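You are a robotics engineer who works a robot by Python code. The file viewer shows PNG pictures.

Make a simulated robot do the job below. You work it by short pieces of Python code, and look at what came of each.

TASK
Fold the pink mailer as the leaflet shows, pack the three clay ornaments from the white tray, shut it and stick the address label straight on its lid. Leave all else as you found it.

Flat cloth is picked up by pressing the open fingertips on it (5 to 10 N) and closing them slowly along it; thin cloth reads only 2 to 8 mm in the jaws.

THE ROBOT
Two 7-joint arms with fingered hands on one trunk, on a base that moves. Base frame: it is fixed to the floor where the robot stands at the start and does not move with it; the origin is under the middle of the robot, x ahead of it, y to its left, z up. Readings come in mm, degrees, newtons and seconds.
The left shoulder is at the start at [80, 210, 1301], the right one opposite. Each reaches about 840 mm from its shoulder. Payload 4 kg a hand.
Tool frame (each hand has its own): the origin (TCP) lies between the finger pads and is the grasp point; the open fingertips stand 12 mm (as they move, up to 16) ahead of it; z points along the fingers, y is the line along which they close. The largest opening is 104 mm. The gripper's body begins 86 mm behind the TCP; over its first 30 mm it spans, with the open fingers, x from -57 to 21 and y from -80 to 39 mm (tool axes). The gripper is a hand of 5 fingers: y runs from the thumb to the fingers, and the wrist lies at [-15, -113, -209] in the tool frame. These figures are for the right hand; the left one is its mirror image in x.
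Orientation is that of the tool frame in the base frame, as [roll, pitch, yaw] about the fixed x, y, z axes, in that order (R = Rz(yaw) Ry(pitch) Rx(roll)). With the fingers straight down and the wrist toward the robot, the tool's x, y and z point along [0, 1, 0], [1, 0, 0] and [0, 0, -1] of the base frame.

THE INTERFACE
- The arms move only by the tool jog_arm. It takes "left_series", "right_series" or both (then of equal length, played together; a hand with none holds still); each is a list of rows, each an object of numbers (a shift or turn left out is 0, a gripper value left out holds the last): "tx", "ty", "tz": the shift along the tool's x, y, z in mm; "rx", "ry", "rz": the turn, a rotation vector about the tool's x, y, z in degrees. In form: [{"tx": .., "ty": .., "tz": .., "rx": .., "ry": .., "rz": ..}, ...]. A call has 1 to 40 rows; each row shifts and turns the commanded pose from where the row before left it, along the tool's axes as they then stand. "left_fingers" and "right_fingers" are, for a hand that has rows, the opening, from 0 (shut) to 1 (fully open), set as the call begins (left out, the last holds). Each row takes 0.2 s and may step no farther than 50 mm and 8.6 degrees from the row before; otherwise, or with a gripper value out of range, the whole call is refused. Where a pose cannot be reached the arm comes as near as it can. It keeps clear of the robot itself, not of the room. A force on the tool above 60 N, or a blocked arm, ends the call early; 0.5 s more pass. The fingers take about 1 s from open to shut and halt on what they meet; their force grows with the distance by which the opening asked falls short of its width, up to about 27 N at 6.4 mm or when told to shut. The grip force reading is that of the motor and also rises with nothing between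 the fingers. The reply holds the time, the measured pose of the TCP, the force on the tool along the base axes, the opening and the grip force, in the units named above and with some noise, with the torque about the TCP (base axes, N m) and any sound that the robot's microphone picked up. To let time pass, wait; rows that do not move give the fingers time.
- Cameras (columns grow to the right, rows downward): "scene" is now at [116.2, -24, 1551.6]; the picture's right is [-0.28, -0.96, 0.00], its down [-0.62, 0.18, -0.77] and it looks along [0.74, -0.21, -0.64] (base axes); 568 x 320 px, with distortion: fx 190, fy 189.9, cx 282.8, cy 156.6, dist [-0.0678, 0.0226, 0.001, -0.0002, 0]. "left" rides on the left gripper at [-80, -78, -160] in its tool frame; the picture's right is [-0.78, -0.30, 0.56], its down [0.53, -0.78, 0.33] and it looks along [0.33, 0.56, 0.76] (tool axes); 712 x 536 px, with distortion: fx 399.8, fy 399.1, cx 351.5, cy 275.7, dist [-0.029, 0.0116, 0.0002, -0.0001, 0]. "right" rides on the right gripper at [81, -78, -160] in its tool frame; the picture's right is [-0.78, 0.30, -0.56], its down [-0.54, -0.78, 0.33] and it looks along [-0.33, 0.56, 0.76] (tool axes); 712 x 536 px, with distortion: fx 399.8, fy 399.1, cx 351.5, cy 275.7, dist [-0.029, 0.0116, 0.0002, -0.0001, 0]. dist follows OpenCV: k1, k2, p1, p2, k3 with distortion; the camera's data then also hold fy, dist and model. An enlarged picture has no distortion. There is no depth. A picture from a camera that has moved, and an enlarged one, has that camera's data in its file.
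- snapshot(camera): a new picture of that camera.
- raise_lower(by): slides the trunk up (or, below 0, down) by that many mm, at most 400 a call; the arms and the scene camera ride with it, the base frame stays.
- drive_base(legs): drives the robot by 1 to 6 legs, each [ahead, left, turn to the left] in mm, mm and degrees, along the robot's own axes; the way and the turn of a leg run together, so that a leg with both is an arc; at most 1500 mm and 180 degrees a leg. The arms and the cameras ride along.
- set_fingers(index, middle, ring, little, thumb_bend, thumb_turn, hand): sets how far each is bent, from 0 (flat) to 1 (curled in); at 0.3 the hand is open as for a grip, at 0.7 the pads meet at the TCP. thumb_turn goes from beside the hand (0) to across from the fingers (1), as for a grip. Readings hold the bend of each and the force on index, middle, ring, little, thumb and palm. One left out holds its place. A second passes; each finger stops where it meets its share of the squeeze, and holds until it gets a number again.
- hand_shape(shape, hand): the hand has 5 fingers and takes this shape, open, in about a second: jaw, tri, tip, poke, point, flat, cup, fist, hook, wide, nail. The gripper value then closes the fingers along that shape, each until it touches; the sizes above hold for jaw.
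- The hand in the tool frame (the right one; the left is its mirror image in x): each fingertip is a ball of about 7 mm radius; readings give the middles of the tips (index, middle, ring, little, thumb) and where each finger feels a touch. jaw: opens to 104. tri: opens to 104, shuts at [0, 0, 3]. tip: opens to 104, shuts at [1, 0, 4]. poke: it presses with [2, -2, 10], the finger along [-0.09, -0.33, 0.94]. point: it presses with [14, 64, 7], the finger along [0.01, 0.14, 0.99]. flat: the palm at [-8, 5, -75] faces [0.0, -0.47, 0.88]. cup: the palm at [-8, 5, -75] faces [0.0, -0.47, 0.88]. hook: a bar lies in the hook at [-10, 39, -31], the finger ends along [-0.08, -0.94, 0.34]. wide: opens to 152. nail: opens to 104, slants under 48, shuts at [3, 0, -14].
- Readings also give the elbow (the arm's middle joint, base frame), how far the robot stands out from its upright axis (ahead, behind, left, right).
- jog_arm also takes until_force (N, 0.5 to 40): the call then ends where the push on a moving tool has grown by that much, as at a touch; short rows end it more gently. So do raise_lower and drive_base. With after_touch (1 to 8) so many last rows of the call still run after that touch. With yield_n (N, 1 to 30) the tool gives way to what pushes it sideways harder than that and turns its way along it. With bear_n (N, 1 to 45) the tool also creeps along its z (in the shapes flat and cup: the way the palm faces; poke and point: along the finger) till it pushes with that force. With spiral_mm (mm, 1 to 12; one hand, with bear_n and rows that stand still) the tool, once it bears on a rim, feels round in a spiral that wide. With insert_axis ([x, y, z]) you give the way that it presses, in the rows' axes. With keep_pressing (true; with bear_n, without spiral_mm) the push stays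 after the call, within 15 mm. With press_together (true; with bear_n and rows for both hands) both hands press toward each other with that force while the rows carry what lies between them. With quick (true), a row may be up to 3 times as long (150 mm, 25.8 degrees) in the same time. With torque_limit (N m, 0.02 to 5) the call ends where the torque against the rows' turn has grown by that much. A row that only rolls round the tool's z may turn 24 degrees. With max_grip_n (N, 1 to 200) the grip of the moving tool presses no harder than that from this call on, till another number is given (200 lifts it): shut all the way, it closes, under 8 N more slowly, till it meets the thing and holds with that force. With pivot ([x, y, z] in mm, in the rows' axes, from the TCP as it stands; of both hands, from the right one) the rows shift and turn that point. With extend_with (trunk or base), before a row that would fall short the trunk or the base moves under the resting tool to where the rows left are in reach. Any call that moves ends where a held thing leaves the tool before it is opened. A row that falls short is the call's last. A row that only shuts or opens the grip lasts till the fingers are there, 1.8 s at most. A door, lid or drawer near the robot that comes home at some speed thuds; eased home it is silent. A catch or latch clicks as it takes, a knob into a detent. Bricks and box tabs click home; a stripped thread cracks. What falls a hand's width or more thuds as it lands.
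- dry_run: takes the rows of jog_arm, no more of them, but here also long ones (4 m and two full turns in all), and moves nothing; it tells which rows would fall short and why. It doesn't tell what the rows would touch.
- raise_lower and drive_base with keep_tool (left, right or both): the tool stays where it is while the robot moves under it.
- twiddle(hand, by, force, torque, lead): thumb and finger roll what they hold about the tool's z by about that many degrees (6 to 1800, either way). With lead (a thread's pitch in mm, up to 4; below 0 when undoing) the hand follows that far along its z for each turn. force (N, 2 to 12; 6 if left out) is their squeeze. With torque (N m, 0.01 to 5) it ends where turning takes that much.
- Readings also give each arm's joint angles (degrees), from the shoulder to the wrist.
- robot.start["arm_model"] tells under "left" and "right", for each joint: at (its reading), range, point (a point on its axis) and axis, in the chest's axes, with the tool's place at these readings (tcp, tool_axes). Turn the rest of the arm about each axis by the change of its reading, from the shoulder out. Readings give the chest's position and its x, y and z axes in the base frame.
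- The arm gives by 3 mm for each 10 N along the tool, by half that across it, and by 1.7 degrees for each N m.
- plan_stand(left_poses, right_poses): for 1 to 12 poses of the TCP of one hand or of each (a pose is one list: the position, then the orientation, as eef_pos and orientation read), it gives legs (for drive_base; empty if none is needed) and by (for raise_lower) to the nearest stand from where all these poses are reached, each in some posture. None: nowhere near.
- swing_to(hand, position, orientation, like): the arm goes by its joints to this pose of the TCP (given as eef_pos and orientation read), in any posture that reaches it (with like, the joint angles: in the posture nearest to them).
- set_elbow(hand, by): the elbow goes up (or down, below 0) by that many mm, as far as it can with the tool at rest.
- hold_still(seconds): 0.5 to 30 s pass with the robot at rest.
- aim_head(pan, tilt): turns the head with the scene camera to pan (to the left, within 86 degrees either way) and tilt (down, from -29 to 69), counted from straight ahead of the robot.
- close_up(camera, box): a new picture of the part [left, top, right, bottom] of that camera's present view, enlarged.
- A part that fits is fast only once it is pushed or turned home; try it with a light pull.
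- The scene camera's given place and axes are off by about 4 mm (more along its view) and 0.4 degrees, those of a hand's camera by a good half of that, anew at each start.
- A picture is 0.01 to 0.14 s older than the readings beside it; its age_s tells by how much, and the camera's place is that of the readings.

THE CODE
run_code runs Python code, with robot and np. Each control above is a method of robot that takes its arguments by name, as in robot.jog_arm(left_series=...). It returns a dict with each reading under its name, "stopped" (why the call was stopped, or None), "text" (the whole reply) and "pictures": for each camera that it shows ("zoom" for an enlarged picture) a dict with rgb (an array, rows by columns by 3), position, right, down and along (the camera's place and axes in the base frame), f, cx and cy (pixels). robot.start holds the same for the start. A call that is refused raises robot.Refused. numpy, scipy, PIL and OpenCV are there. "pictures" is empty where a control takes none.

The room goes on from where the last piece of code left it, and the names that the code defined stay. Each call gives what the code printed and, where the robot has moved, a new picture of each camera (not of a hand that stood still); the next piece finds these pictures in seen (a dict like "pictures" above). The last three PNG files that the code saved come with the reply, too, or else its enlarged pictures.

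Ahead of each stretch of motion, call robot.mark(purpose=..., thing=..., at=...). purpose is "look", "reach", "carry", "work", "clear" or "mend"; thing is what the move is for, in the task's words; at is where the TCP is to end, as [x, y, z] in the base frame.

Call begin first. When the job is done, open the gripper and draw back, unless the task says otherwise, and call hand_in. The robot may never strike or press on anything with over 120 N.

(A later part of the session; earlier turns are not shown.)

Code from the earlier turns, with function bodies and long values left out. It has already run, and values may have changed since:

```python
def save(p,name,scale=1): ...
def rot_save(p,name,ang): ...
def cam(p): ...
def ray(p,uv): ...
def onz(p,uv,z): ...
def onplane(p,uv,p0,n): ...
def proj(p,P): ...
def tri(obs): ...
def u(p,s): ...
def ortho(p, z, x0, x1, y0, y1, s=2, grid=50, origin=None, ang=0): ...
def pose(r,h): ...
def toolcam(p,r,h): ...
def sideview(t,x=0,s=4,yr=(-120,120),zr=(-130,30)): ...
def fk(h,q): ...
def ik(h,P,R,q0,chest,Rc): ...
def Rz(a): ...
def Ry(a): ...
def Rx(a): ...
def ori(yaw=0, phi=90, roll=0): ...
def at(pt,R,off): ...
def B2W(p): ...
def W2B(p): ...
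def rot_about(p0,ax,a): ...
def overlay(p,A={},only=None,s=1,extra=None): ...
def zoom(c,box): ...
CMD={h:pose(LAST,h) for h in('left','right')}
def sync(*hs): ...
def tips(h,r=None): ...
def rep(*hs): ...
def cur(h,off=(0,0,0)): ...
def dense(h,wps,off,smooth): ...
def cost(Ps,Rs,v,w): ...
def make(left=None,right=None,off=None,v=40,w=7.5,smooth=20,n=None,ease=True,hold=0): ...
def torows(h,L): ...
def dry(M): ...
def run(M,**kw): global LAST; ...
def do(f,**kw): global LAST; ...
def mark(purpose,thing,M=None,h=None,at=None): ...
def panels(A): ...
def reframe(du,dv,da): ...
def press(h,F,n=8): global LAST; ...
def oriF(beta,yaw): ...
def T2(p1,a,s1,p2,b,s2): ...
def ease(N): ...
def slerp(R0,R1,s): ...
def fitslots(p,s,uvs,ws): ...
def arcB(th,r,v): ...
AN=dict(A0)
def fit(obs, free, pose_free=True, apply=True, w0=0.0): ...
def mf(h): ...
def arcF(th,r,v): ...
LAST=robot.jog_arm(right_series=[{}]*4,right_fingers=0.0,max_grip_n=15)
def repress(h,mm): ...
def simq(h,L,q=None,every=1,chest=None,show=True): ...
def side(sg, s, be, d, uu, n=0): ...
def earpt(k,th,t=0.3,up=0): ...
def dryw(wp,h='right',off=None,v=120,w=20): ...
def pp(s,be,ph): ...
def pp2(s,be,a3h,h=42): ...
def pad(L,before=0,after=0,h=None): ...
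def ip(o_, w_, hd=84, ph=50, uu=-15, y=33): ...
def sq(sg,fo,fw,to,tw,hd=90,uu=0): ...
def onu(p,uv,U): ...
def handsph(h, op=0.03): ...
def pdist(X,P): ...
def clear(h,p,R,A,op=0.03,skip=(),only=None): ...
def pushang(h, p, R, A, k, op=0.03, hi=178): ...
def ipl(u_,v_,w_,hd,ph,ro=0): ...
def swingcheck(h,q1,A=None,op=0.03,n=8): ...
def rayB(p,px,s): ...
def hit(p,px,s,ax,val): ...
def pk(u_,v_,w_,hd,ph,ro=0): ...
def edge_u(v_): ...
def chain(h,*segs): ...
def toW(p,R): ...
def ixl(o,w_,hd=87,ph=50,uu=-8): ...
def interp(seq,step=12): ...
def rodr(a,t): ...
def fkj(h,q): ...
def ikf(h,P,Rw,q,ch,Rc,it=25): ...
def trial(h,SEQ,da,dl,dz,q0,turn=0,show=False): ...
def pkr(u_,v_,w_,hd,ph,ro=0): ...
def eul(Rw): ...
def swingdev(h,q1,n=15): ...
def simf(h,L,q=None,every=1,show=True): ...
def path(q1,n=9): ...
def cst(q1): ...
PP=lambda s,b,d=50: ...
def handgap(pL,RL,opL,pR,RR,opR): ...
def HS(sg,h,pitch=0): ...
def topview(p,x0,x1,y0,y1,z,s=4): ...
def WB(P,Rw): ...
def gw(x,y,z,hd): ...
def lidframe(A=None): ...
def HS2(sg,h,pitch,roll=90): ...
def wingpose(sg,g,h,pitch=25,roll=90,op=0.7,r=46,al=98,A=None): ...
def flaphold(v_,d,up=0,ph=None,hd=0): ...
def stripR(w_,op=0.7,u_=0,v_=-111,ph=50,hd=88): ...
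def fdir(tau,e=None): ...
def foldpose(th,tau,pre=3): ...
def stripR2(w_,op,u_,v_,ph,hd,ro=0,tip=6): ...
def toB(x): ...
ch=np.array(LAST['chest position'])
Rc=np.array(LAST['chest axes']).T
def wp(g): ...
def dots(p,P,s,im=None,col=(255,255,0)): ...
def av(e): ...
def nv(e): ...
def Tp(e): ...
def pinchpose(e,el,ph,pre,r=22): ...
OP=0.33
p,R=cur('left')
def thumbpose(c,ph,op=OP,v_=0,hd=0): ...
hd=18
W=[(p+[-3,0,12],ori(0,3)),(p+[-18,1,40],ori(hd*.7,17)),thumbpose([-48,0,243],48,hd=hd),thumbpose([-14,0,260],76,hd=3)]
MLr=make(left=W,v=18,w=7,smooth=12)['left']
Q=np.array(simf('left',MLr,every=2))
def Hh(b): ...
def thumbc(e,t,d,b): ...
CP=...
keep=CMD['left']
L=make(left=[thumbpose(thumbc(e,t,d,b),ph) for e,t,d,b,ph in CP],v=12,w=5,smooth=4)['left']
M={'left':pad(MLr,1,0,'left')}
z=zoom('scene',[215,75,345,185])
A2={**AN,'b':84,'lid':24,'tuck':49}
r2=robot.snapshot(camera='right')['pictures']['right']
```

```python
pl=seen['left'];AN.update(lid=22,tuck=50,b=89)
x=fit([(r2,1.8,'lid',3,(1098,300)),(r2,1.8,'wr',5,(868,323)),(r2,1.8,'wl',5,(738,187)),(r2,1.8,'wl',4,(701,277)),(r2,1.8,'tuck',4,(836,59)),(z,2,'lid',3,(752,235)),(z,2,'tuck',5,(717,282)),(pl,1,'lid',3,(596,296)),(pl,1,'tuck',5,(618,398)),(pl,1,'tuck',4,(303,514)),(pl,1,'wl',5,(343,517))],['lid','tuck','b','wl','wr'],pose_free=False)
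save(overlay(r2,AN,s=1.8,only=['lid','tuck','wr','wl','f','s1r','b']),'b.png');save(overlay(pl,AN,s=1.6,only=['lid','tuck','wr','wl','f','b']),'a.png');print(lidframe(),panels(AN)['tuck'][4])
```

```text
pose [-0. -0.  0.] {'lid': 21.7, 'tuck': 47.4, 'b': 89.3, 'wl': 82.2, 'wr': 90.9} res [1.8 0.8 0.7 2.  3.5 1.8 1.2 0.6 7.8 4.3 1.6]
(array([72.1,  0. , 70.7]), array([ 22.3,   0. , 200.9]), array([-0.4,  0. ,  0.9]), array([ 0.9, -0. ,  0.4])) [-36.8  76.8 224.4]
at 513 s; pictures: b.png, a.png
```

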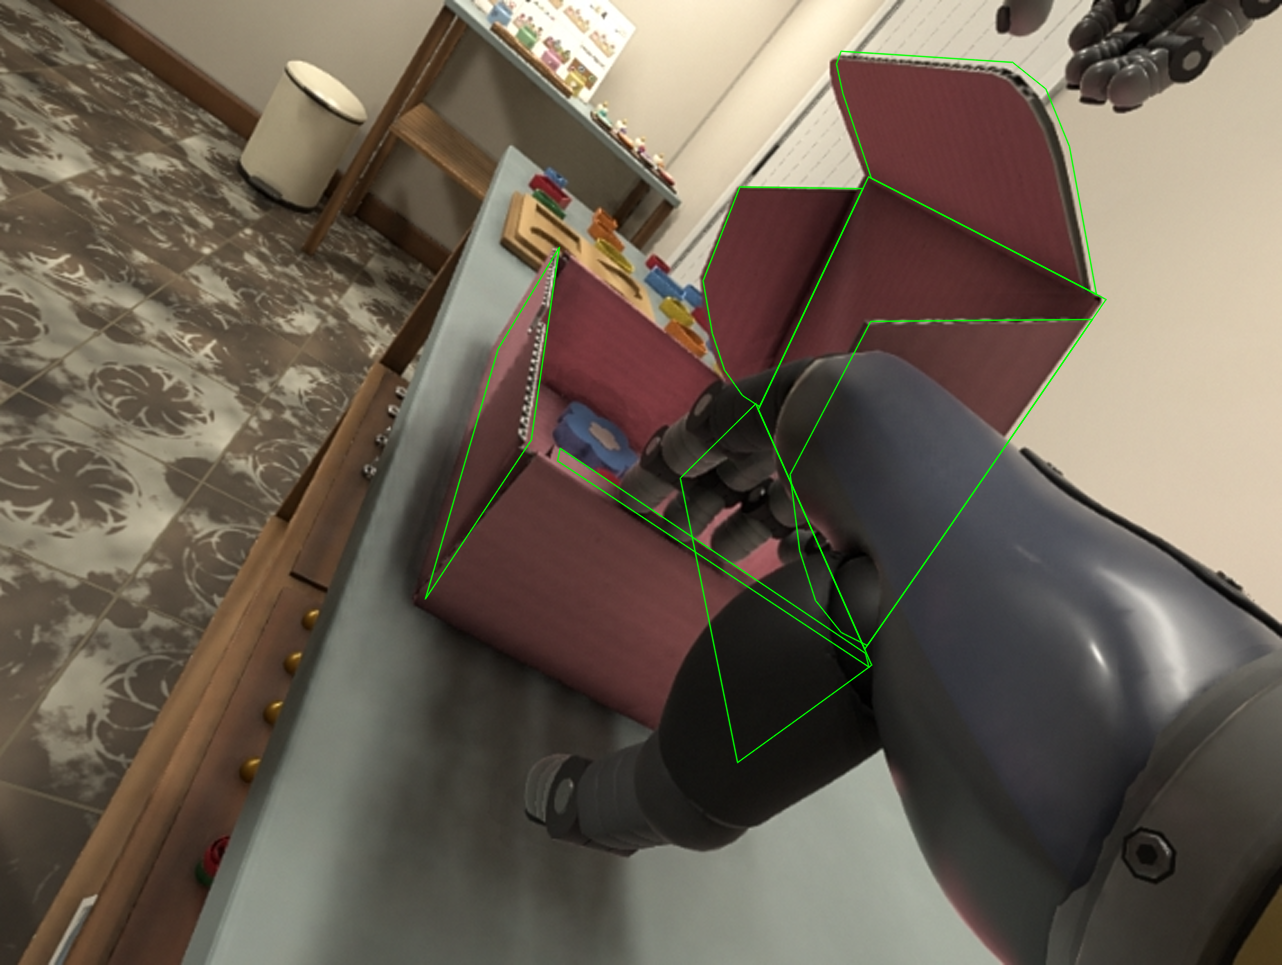

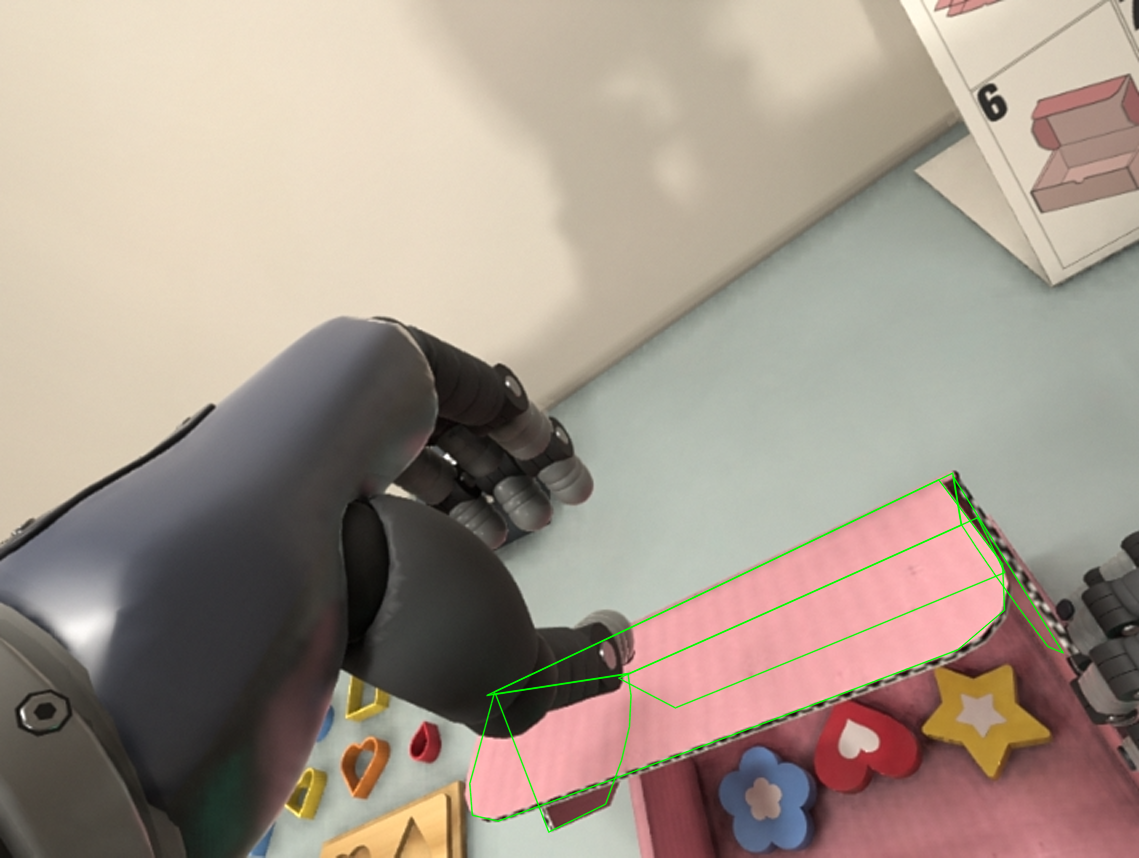

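```python
OP1=0.44
CP=[(69,49,44,89,76),(60,64,42,89,76),(53,81,40,89,75),(47,96,37,88,71),(42,102,36,88,66)]
c0=thumbc(69,49,44,89)
Wa=[thumbpose(c0+[2,0,8],76,OP1)]
Wb=[thumbpose(thumbc(e,t,d,b),ph,OP1) for e,t,d,b,ph in CP]
L=chain('left',(Wa,dict(v=18,w=5,smooth=0,ease=False)),(Wb,dict(v=10,w=5,smooth=4)))
for (e,t,d,b,ph),ps in zip(CP,Wb): print(ps[0].round(),clear('left',*ps,{**AN,'b':b,'lid':180-b-e,'tuck':t},OP1,only=['lid','tuck']))
Q=simf('left',L,every=5)
M={'left':pad(L,0,1)}
mark('work','mailer lid and tuck flap',M);run(M,left_fingers=OP1);rep('right')
A2={**AN,'b':88,'lid':50,'tuck':102}
z=zoom('scene',[215,85,345,195]);save(overlay(z,A2,s=2,only=['lid','tuck','wr','wl','f']),'z0.png')
r2=robot.snapshot(camera='right')['pictures']['right'];save(overlay(r2,A2,s=1.8,only=['lid','tuck','wr','wl','f','s1r']),'b.png')
```

```text
[ 13.   0. 234.] {'lid': (34.8, 0), 'tuck': (0.0, 32), 'table': (216.4, 32)}
[-11.   0. 207.] {'lid': (18.0, 0), 'tuck': (0.0, 32), 'table': (189.5, 32)}
[-22.   0. 182.] {'lid': (10.2, 0), 'tuck': (0.1, 32), 'table': (163.2, 32)}
[-24.   0. 163.] {'lid': (9.8, 0), 'tuck': (0.1, 32), 'table': (142.7, 32)}
[-29.   0. 152.] {'lid': (10.5, 0), 'tuck': (0.1, 32), 'table': (129.4, 32)}
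0 [ 12.   1. 256.] [-9, 52, -28, 97, -5, -101, 32] e 0.0 elbow [-248.  163.  191.]
5 [ -4.   0. 215.] [-8, 44, -30, 101, -7, -97, 33] e 0.2 elbow [-278.  173.  162.]
10 [-23.  -0. 173.] [-6, 33, -35, 106, -14, -90, 35] e 0.0 elbow [-325.  184.  129.]
13 [-29.  -0. 152.] [-3, 23, -39, 109, -24, -78, 38] e 0.0 elbow [-371.  191.  108.]
t 516.0 stopped None ["left joints allow a turn about the tool's z of: [240.0, -170.0]"]
  left tcp [-30.   -0.1 153. ] err [-1.5 -0.1  0.7] 0.5 F [-3.6  0.7  4.3] w 45.7 ff [0.0, 0.1, 0.1, 0.0, 5.3, 0.1] q [-4, 22, -38, 109, -24, -79, 37]
    idx [ -0.8  -6.3 161. ] mid [ -1.6  11.3 161.4] thumb [-58.2  -0.4 137.8]
t 516.0 stopped None ["left joints allow a turn about the tool's z of: [240.0, -170.0]"]
  right tcp [ -36.7 -149.2   57.1] err [ 1.4 -0.7  4.4] 1.3 F [-0.4  0.1  9.8] w 71.2 ff [3.0, 8.9, 0.0, 0.1, 0.0, 0.0] q [49, 41, -58, 67, 100, -83, -86]
    idx [ -41.3 -109.4   74.1] mid [ -23.8 -109.8   74.3] thumb [ -37.4 -186.8   32.8]
at 516 s; pictures: scene, left, z0.png, b.png
```

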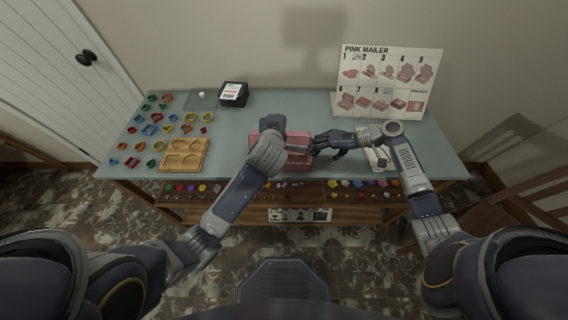

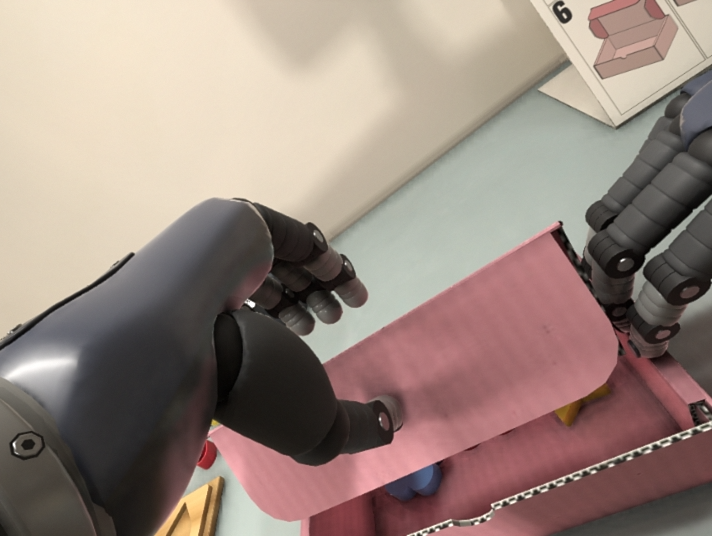

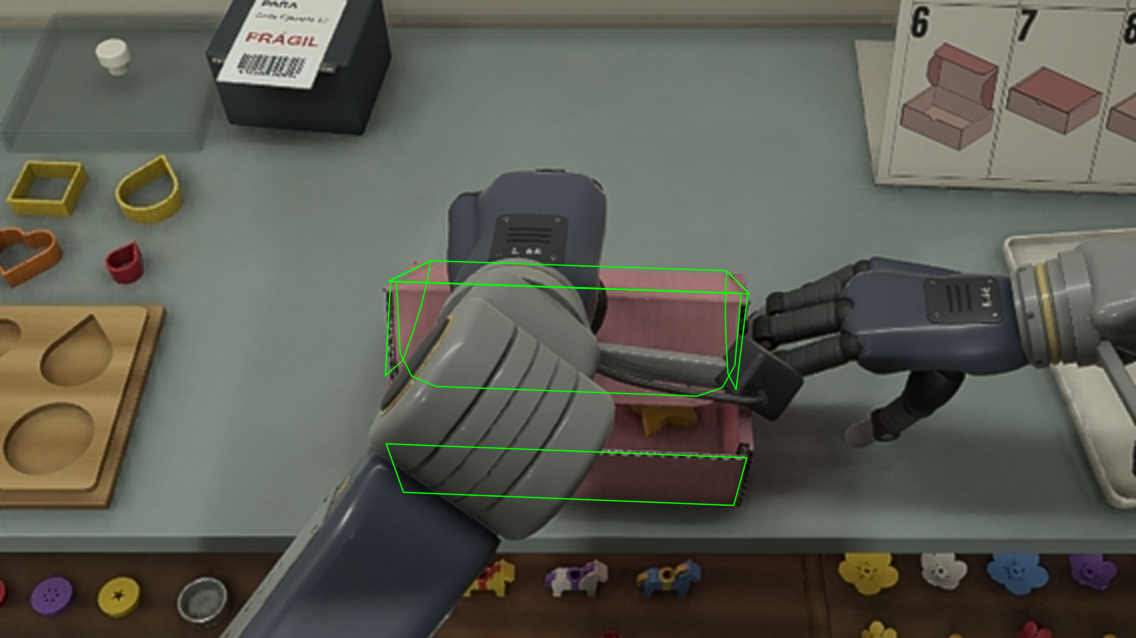

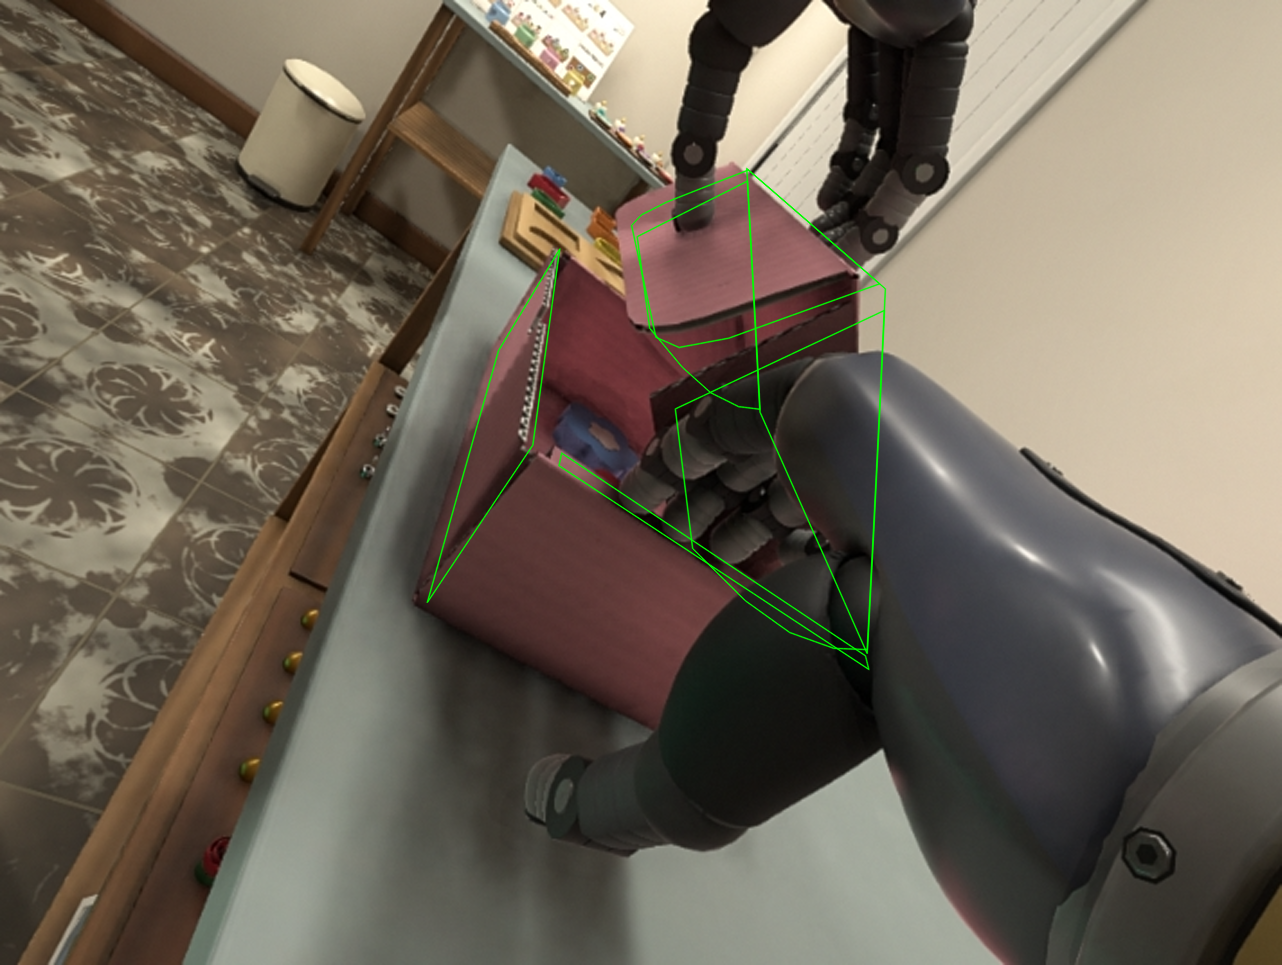

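```python
pl=seen['left'];AN.update(lid=47,tuck=100,b=91)
def corner(): 
    H_,T_,a_,_=lidframe();P=panels(AN);e_=np.degrees(np.arctan2(a_[2],-a_[0]));t=tips('left')
    print('H',H_,'T',T_,'e %.1f'%e_,'tip',P['tuck'][4],'front top',P['f'][2]);
    for k in (0,1,4): print(k,'lid coords',round((t[k]-T_)@av(e_),1),round((t[k]-T_)@nv(e_),1),'flap coords',round((t[k]-T_)@av(e_-AN['tuck']),1),round((t[k]-T_)@nv(e_-AN['tuck']),1))
x=fit([(r2,1.8,'lid',3,(858,273)),(r2,1.8,'lid',2,(735,165)),(r2,1.8,'wr',5,(652,399)),(r2,1.8,'tuck',5,(627,311)),(r2,1.8,'tuck',4,(617,225)),(z,2,'lid',2,(385,288)),(z,2,'lid',3,(749,297)),(pl,1,'lid',3,(560,222)),(pl,1,'lid',2,(209,435)),(pl,1,'tuck',5,(603,384)),(pl,1,'tuck',4,(298,521)),(r2,1.8,'f',2,(556,250)),(r2,1.8,'f',3,(522,445))],['lid','tuck','b','wr','f'],pose_free=False)
save(overlay(r2,AN,s=1.8,only=['lid','tuck','wr','wl','f','s1r','b']),'b.png');save(overlay(pl,AN,s=1.6,only=['lid','tuck','f','s1r']),'a.png');corner()
```

```text
pose [ 0. -0. -0.] {'lid': 48.5, 'tuck': 97.4, 'b': 91.0, 'wr': 96.3, 'f': 82.6} res [2.8 0.5 1.2 3.5 4.8 2.5 4.2 2.4 2.8 5.2 1.7 1.7 1.6]
H [70.   0.  70.7] T [-36.    0.  161.2] e 40.5 tip [-70.7  76.8 107.9] front top [-80.1 109.6  70.1]
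0 lid coords -26.9 22.7 flap coords -19.0 -29.6
1 lid coords -26.0 22.4 flap coords -18.8 -28.7
4 lid coords 1.7 -32.2 flap coords 31.7 5.9
at 516 s; pictures: b.png, a.png
```

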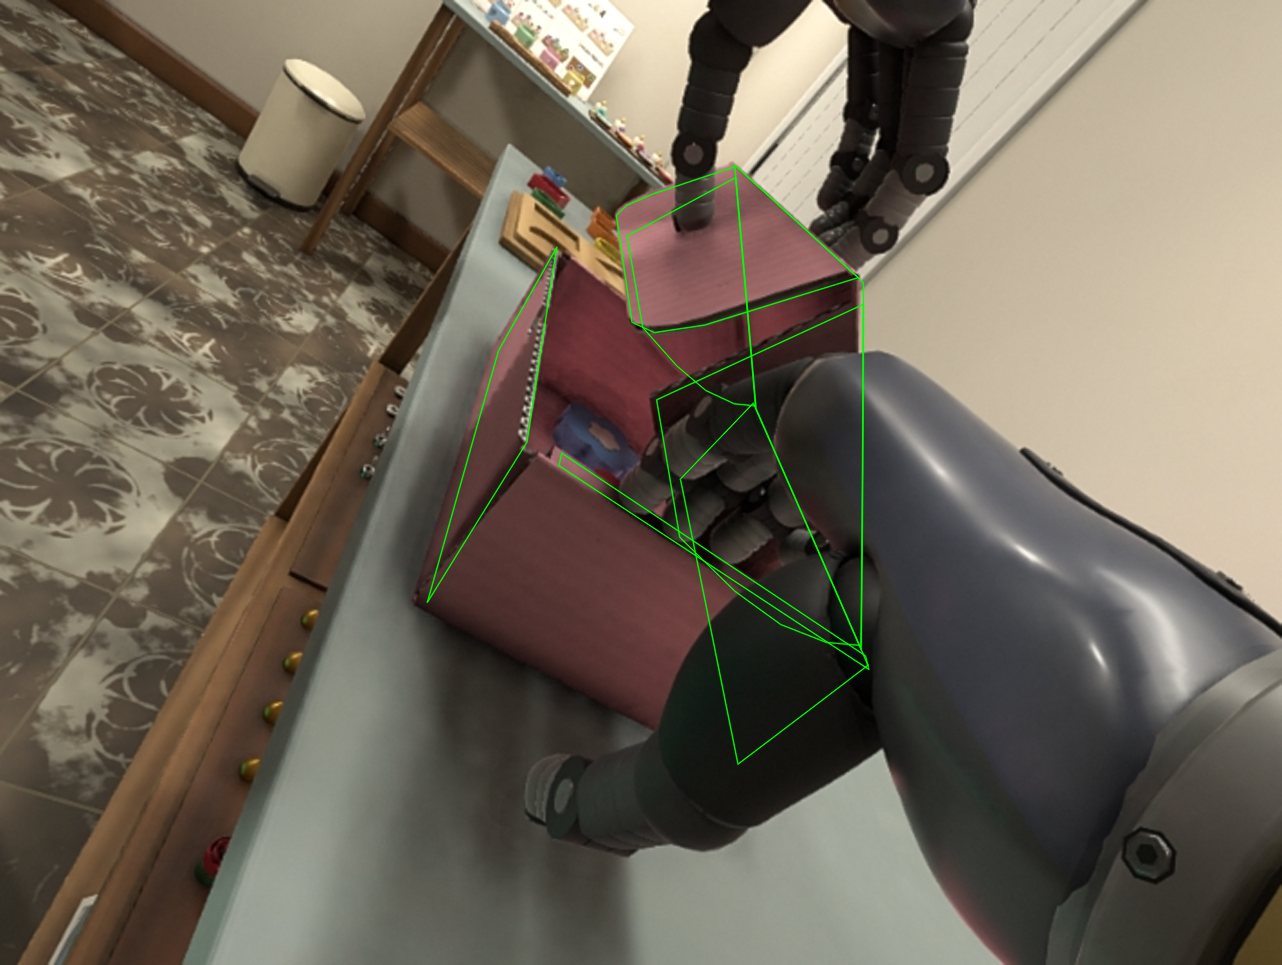

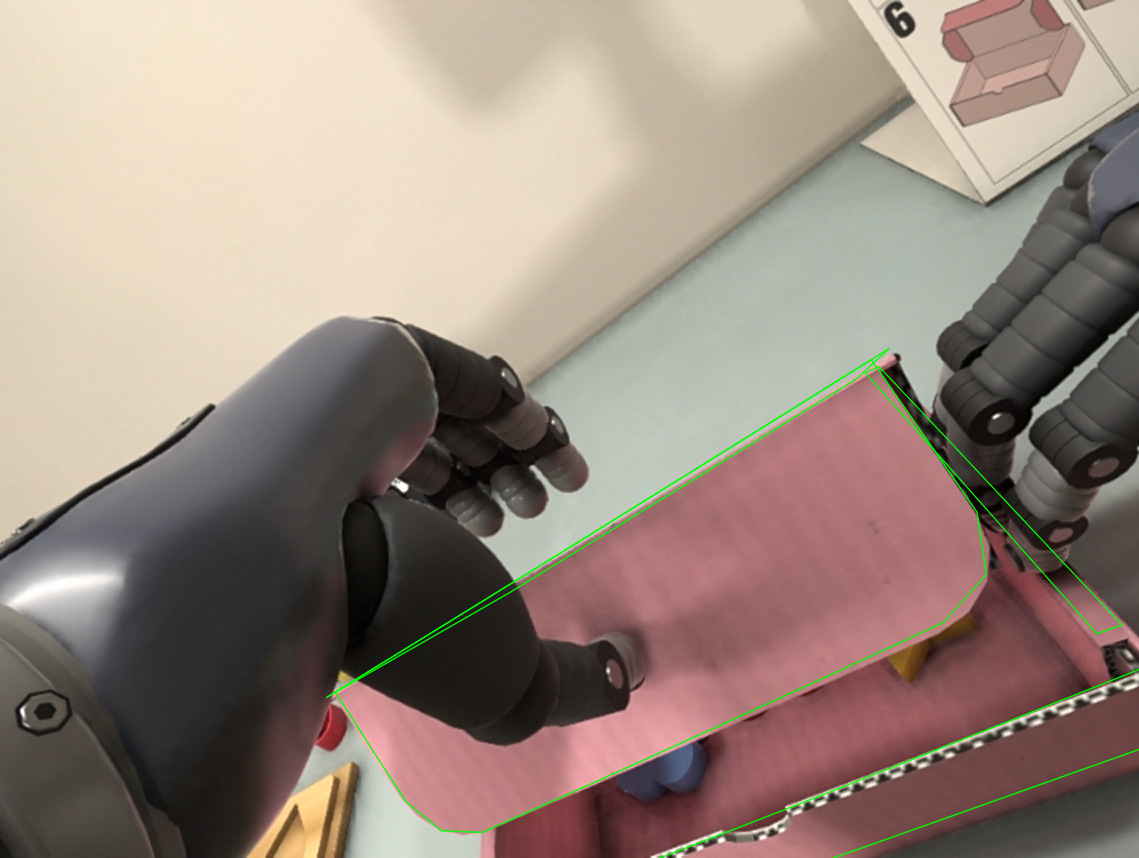

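```python
p,R=cur('left');TH=np.array([0,-8-52*OP1,3]);cnow=p+R@TH;off=cnow-thumbc(40.5,97.4,32,91);print(off)
CP=[(34,101,31,91,67),(27,102,30,91,68),(20,101,29.5,91,69.5)]
Wb=[thumbpose(thumbc(e,t,d,b)+off,ph,OP1) for e,t,d,b,ph in CP]
Pm,Rm_=pose(LAST,'left');FT=np.array(LAST['left_fingertips'])
for (e,t,d,b,ph),ps in zip(CP,Wb):
    T_=Hh(b)+139.4*av(e);X=ps[0]+[-1.5,0,.7]+FT@ps[1].T;print(e,[(round((x-T_)@av(e),1),round((x-T_)@nv(e),1)) for x in X[:3]],X[4],T_+63.6*av(e-t),handgap(*ps,OP1,*cur('right'),0.7))
L=make(left=Wb,v=7,w=5,smooth=4)['left'];Q=simf('left',L,every=4)
M={'left':pad(L,0,1)}
mark('work','mailer lid and tuck flap',M);run(M);rep('right')
A2={**AN,'b':91,'lid':69,'tuck':101}
z=zoom('scene',[215,85,345,195]);save(z['rgb'],'z0.png',2)
r2=robot.snapshot(camera='right')['pictures']['right'];save(overlay(r2,A2,s=1.8,only=['lid','tuck','f']),'b.png')
```

```text
[ 5.3 -0.  -2. ]
34 [(np.float64(-35.6), np.float64(19.2)), (np.float64(-34.6), np.float64(19.0)), (np.float64(-32.0), np.float64(22.1))] [-63.   -0.4 122. ] [-70.4   0.   89.9] (100, (32, 2))
27 [(np.float64(-42.7), np.float64(14.4)), (np.float64(-41.7), np.float64(14.3)), (np.float64(-39.5), np.float64(17.8))] [-67.7  -0.4 105.7] [-70.7   0.   72.4] (97, (32, 2))
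20 [(np.float64(-48.3), np.float64(7.9)), (np.float64(-47.3), np.float64(8.0)), (np.float64(-45.7), np.float64(11.7))] [-71.5  -0.4  89.1] [-71.    0.   55.4] (92, (0, 10))
0 [-30.  -0. 149.] [-4, 22, -38, 108, -24, -78, 38] e 0.1 elbow [-375.  190.  108.]
4 [-37.   0. 123.] [-3, 19, -38, 107, -25, -75, 38] e 0.1 elbow [-393.  192.  102.]
8 [-41.  -0. 102.] [-3, 16, -39, 106, -25, -73, 39] e 0.0 elbow [-404.  192.   99.]
t 518.2 stopped None ["left joints allow a turn about the tool's z of: [240.0, -170.0]"]
  left tcp [-42.6   0.1 102.6] err [-1.5  0.1  0.6] 0.3 F [-4.5  1.6  6.3] w 45.5 ff [0.3, 1.7, 0.0, 0.0, 4.4, 0.1] q [-3, 15, -38, 107, -26, -73, 39]
    idx [-13.   -6.  109.1] mid [-13.8  11.6 109.5] thumb [-71.    0.2  88.2]
t 518.2 stopped None ["left joints allow a turn about the tool's z of: [240.0, -170.0]"]
  right tcp [ -36.7 -149.4   56.9] err [ 1.5 -0.9  4.2] 1.3 F [ 1.6 -0.1  8.9] w 70.7 ff [1.7, 15.8, 0.0, 0.0, 0.0, 0.1] q [49, 41, -58, 67, 100, -83, -86]
    idx [ -40.1 -109.    74.6] mid [ -23.9 -109.7   75.1] thumb [ -37.3 -187.    32.6]
at 518 s; pictures: scene, left, z0.png, b.png
```

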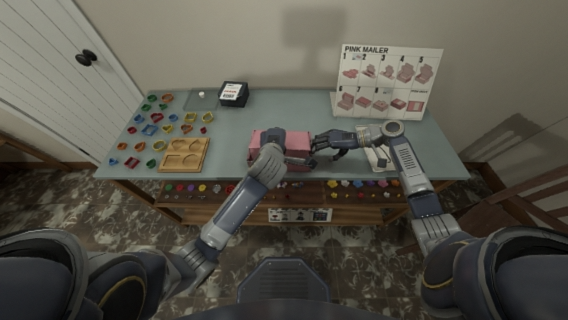

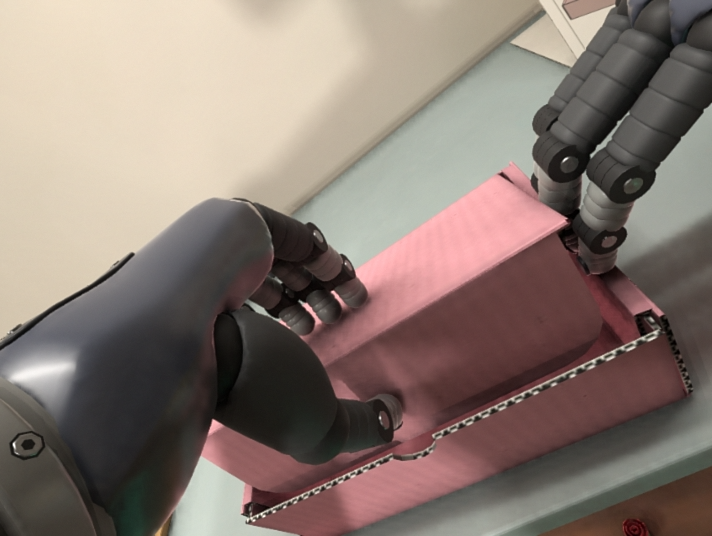

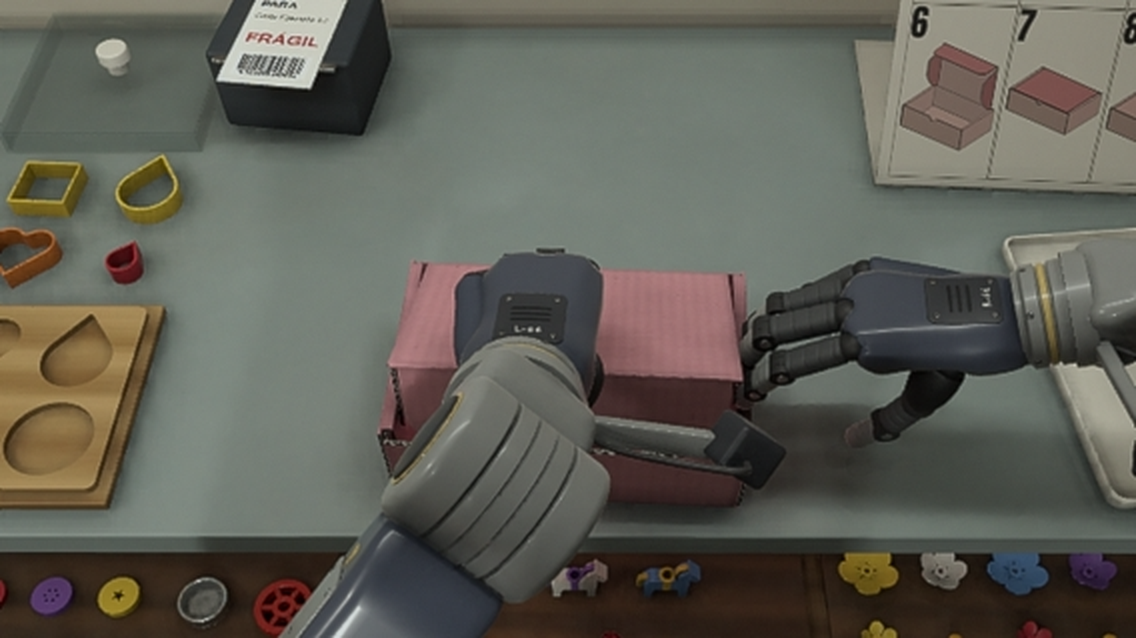

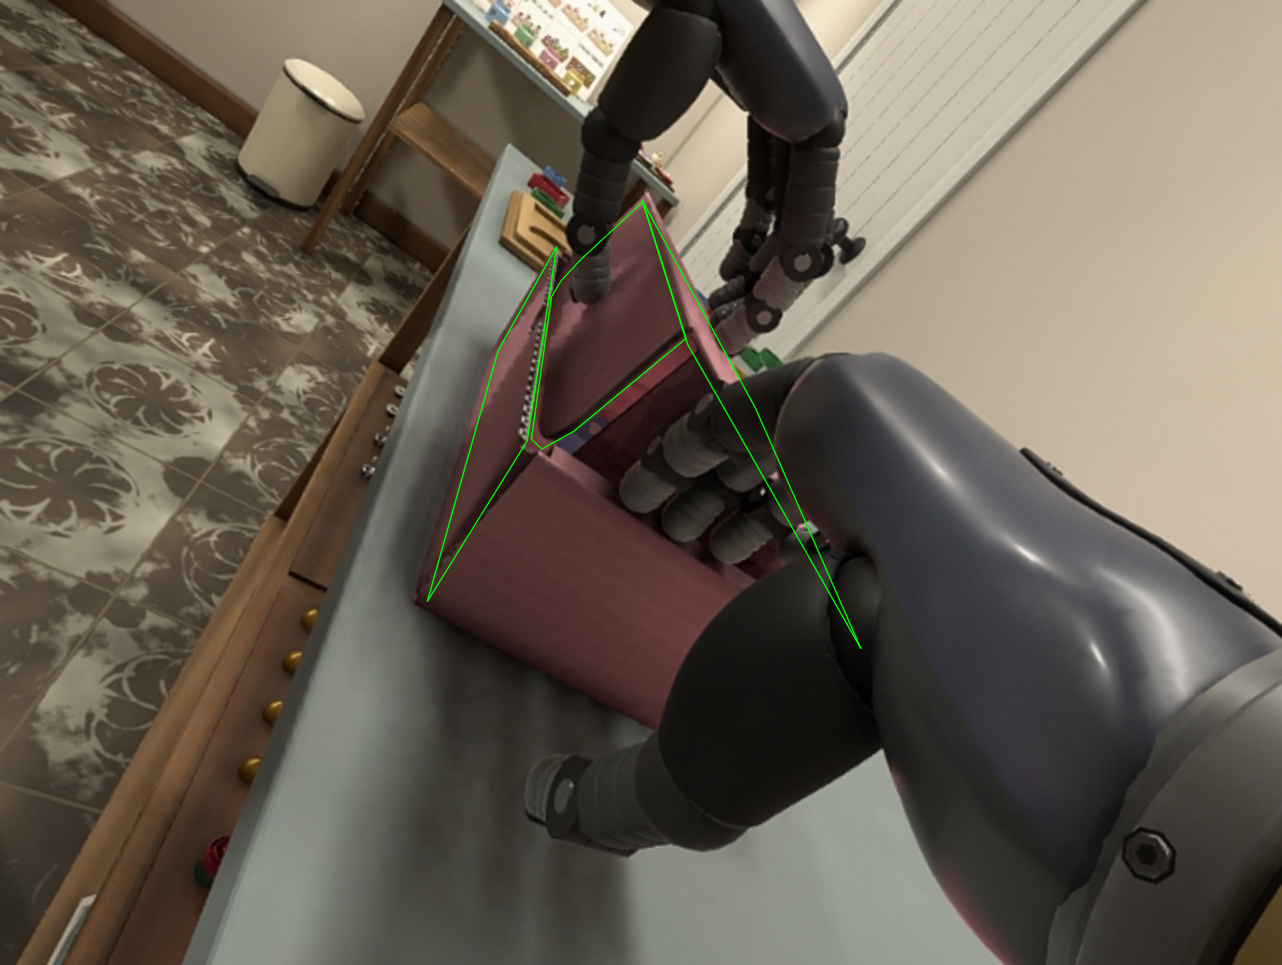

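```python
za=zoom('left',[490,150,700,380]);save(za['rgb'],'a.png',1.6)
zb=zoom('right',[270,150,470,350]);save(zb['rgb'],'b.png',1.6)
print(LAST['text'])
```

```text
t: 518.2
left_eef_pos: [532.9, -302.5, 925.6]
left_orientation: [159.3, 0.2, 97.3]
left_wrist_force: [-4.7, 1.0, 6.3]
left_ft_torque: [0.01, 0.09, 0.01]
left_width: 45.5
left_finger_force: 0.0
left_shape: jaw
left_bend: [0.53, 0.52, 0.53, 0.52, 0.54, 1.0]
left_finger forces: [0.3, 1.7, 0.0, 0.0, 4.4, 0.1]
left_fingertips: [[-6.1, 30.0, 4.4], [11.5, 29.3, 3.7], [27.0, 30.5, -0.2], [41.9, 33.4, -12.3], [0.1, -31.7, 3.4]]
left_touch: [[-6.0, 25.5, 9.0], [13.9, 27.5, 10.8], -, -, [0.4, -25.8, 5.7]]
left_joint angles: [-3.0, 15.4, -38.4, 106.8, -25.9, -73.0, 38.7]
left_elbow: [147.8, -159.1, 923.5]
right_eef_pos: [558.1, -450.0, 879.9]
right_orientation: [150.9, 0.7, -175.6]
right_wrist_force: [1.6, 0.1, 8.9]
right_ft_torque: [0.47, -0.09, 0.0]
right_width: 70.7
right_finger_force: 0.2
right_shape: jaw
right_bend: [0.42, 0.42, 0.42, 0.42, 0.43, 0.99]
right_finger forces: [1.7, 15.8, 0.0, 0.0, 0.0, 0.1]
right_fingertips: [[5.4, 43.7, 4.0], [-10.9, 44.0, 3.8], [-28.2, 43.9, 0.0], [-42.9, 45.6, -12.2], [-1.0, -44.7, 3.0]]
right_touch: [[5.8, 42.5, 8.9], [-11.8, 42.7, 10.0], -, -, -]
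right_joint angles: [48.6, 41.3, -57.5, 67.0, 99.5, -83.2, -85.6]
right_elbow: [295.8, -726.5, 982.6]
left joints allow a turn about the tool's z of: [240.0, -170.0]
trunk travel left (down, up): [-590.0, 250.0]
robot x, y, heading: [44.6, -400.2, 10.0]
stands out: [557.0, 270.0, 289.0, 431.0]
chest position: [42.1, -400.8, 1213.9]
chest axes: [[0.9845, 0.1755, -0.0002], [-0.1755, 0.9845, 0.0006], [0.0003, -0.0006, 1.0]]
head pan, tilt: [0.0, 55.0]
at 518 s; pictures: a.png, b.png
```

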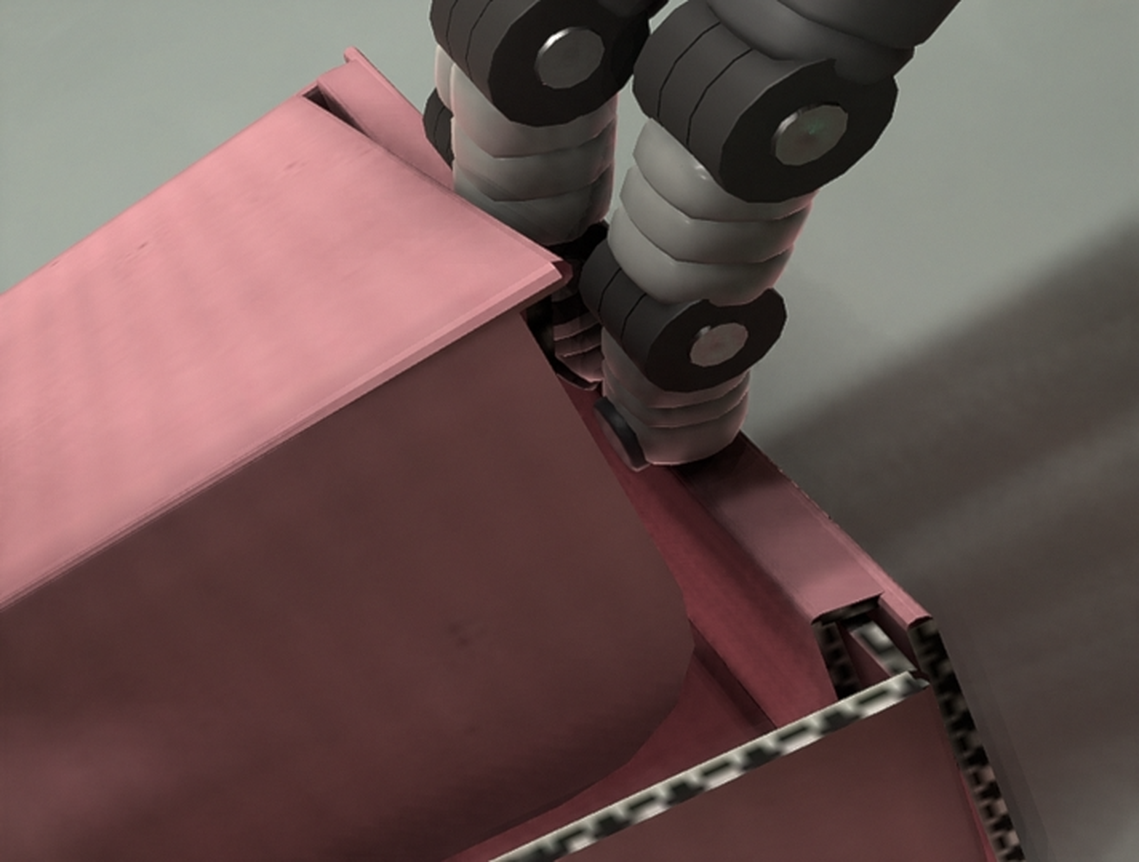

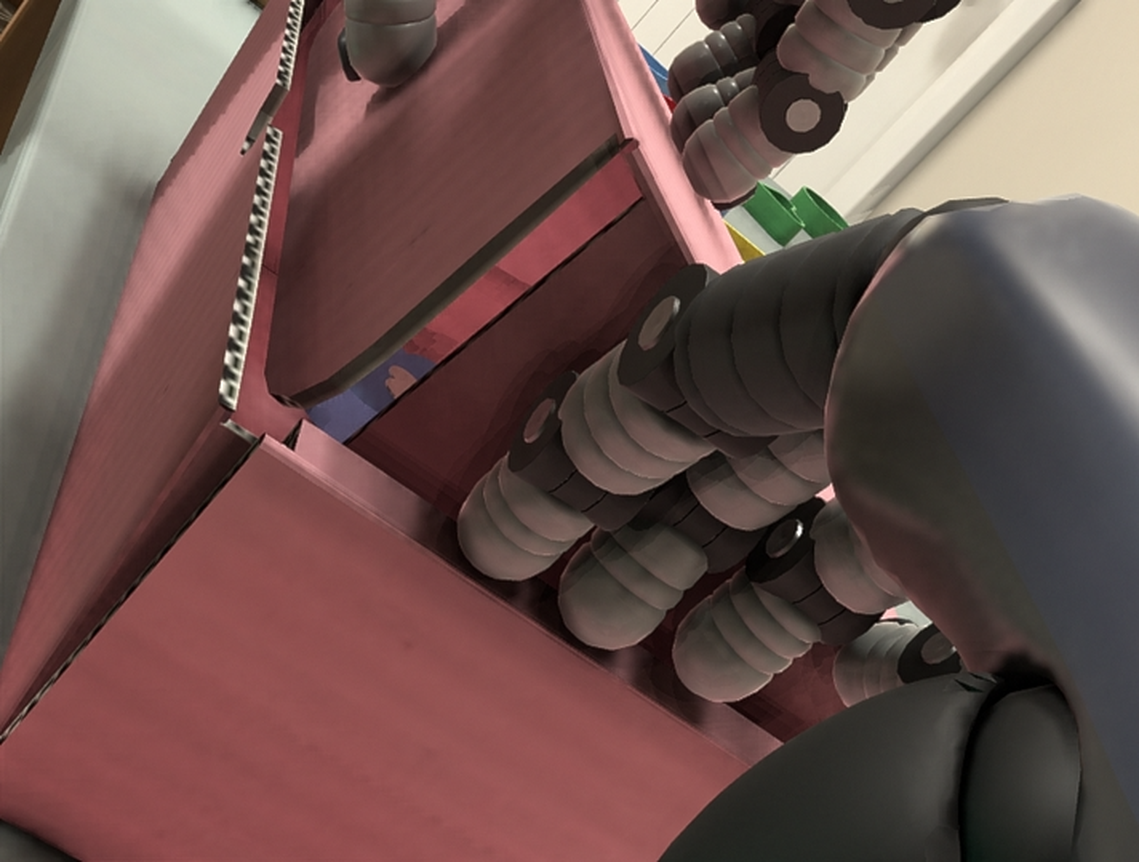

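```python
mark('work','mailer lid and tuck flap',at=CMD['left'][0])
do('set_fingers',thumb_bend=0.27,hand='left');rep()
r2=robot.snapshot(camera='right')['pictures']['right'];save(r2['rgb'],'b.png',1.5)
pl=robot.snapshot(camera='left')['pictures']['left'];save(pl['rgb'],'a.png',1.5)
```

```text
t 519.4 stopped None []
  left tcp [-40.1   0.3 101.6] err [ 0.9  0.3 -0.4] 0.2 F [-0.5  0.7  2.3] w 78.8 ff [0.6, 2.2, 0.1, 0.1, 0.1, 0.0] q [-3, 16, -38, 106, -26, -73, 39]
    idx [-10.5  -5.8 108. ] mid [-11.4  11.8 108.4] thumb [-100.4    4.8   80.8]
  right tcp [ -36.5 -149.5   56.9] err [ 1.6 -1.1  4.2] 1.5 F [ 1.2 -0.3 10.2] w 71.8 ff [3.1, 13.0, 0.0, 0.0, 0.0, 0.0] q [49, 41, -58, 67, 100, -83, -86]
    idx [ -40.1 -109.2   74.7] mid [ -23.8 -109.9   75.3] thumb [ -37.  -187.    32.4]
at 519 s; pictures: scene, left, b.png, a.png
```

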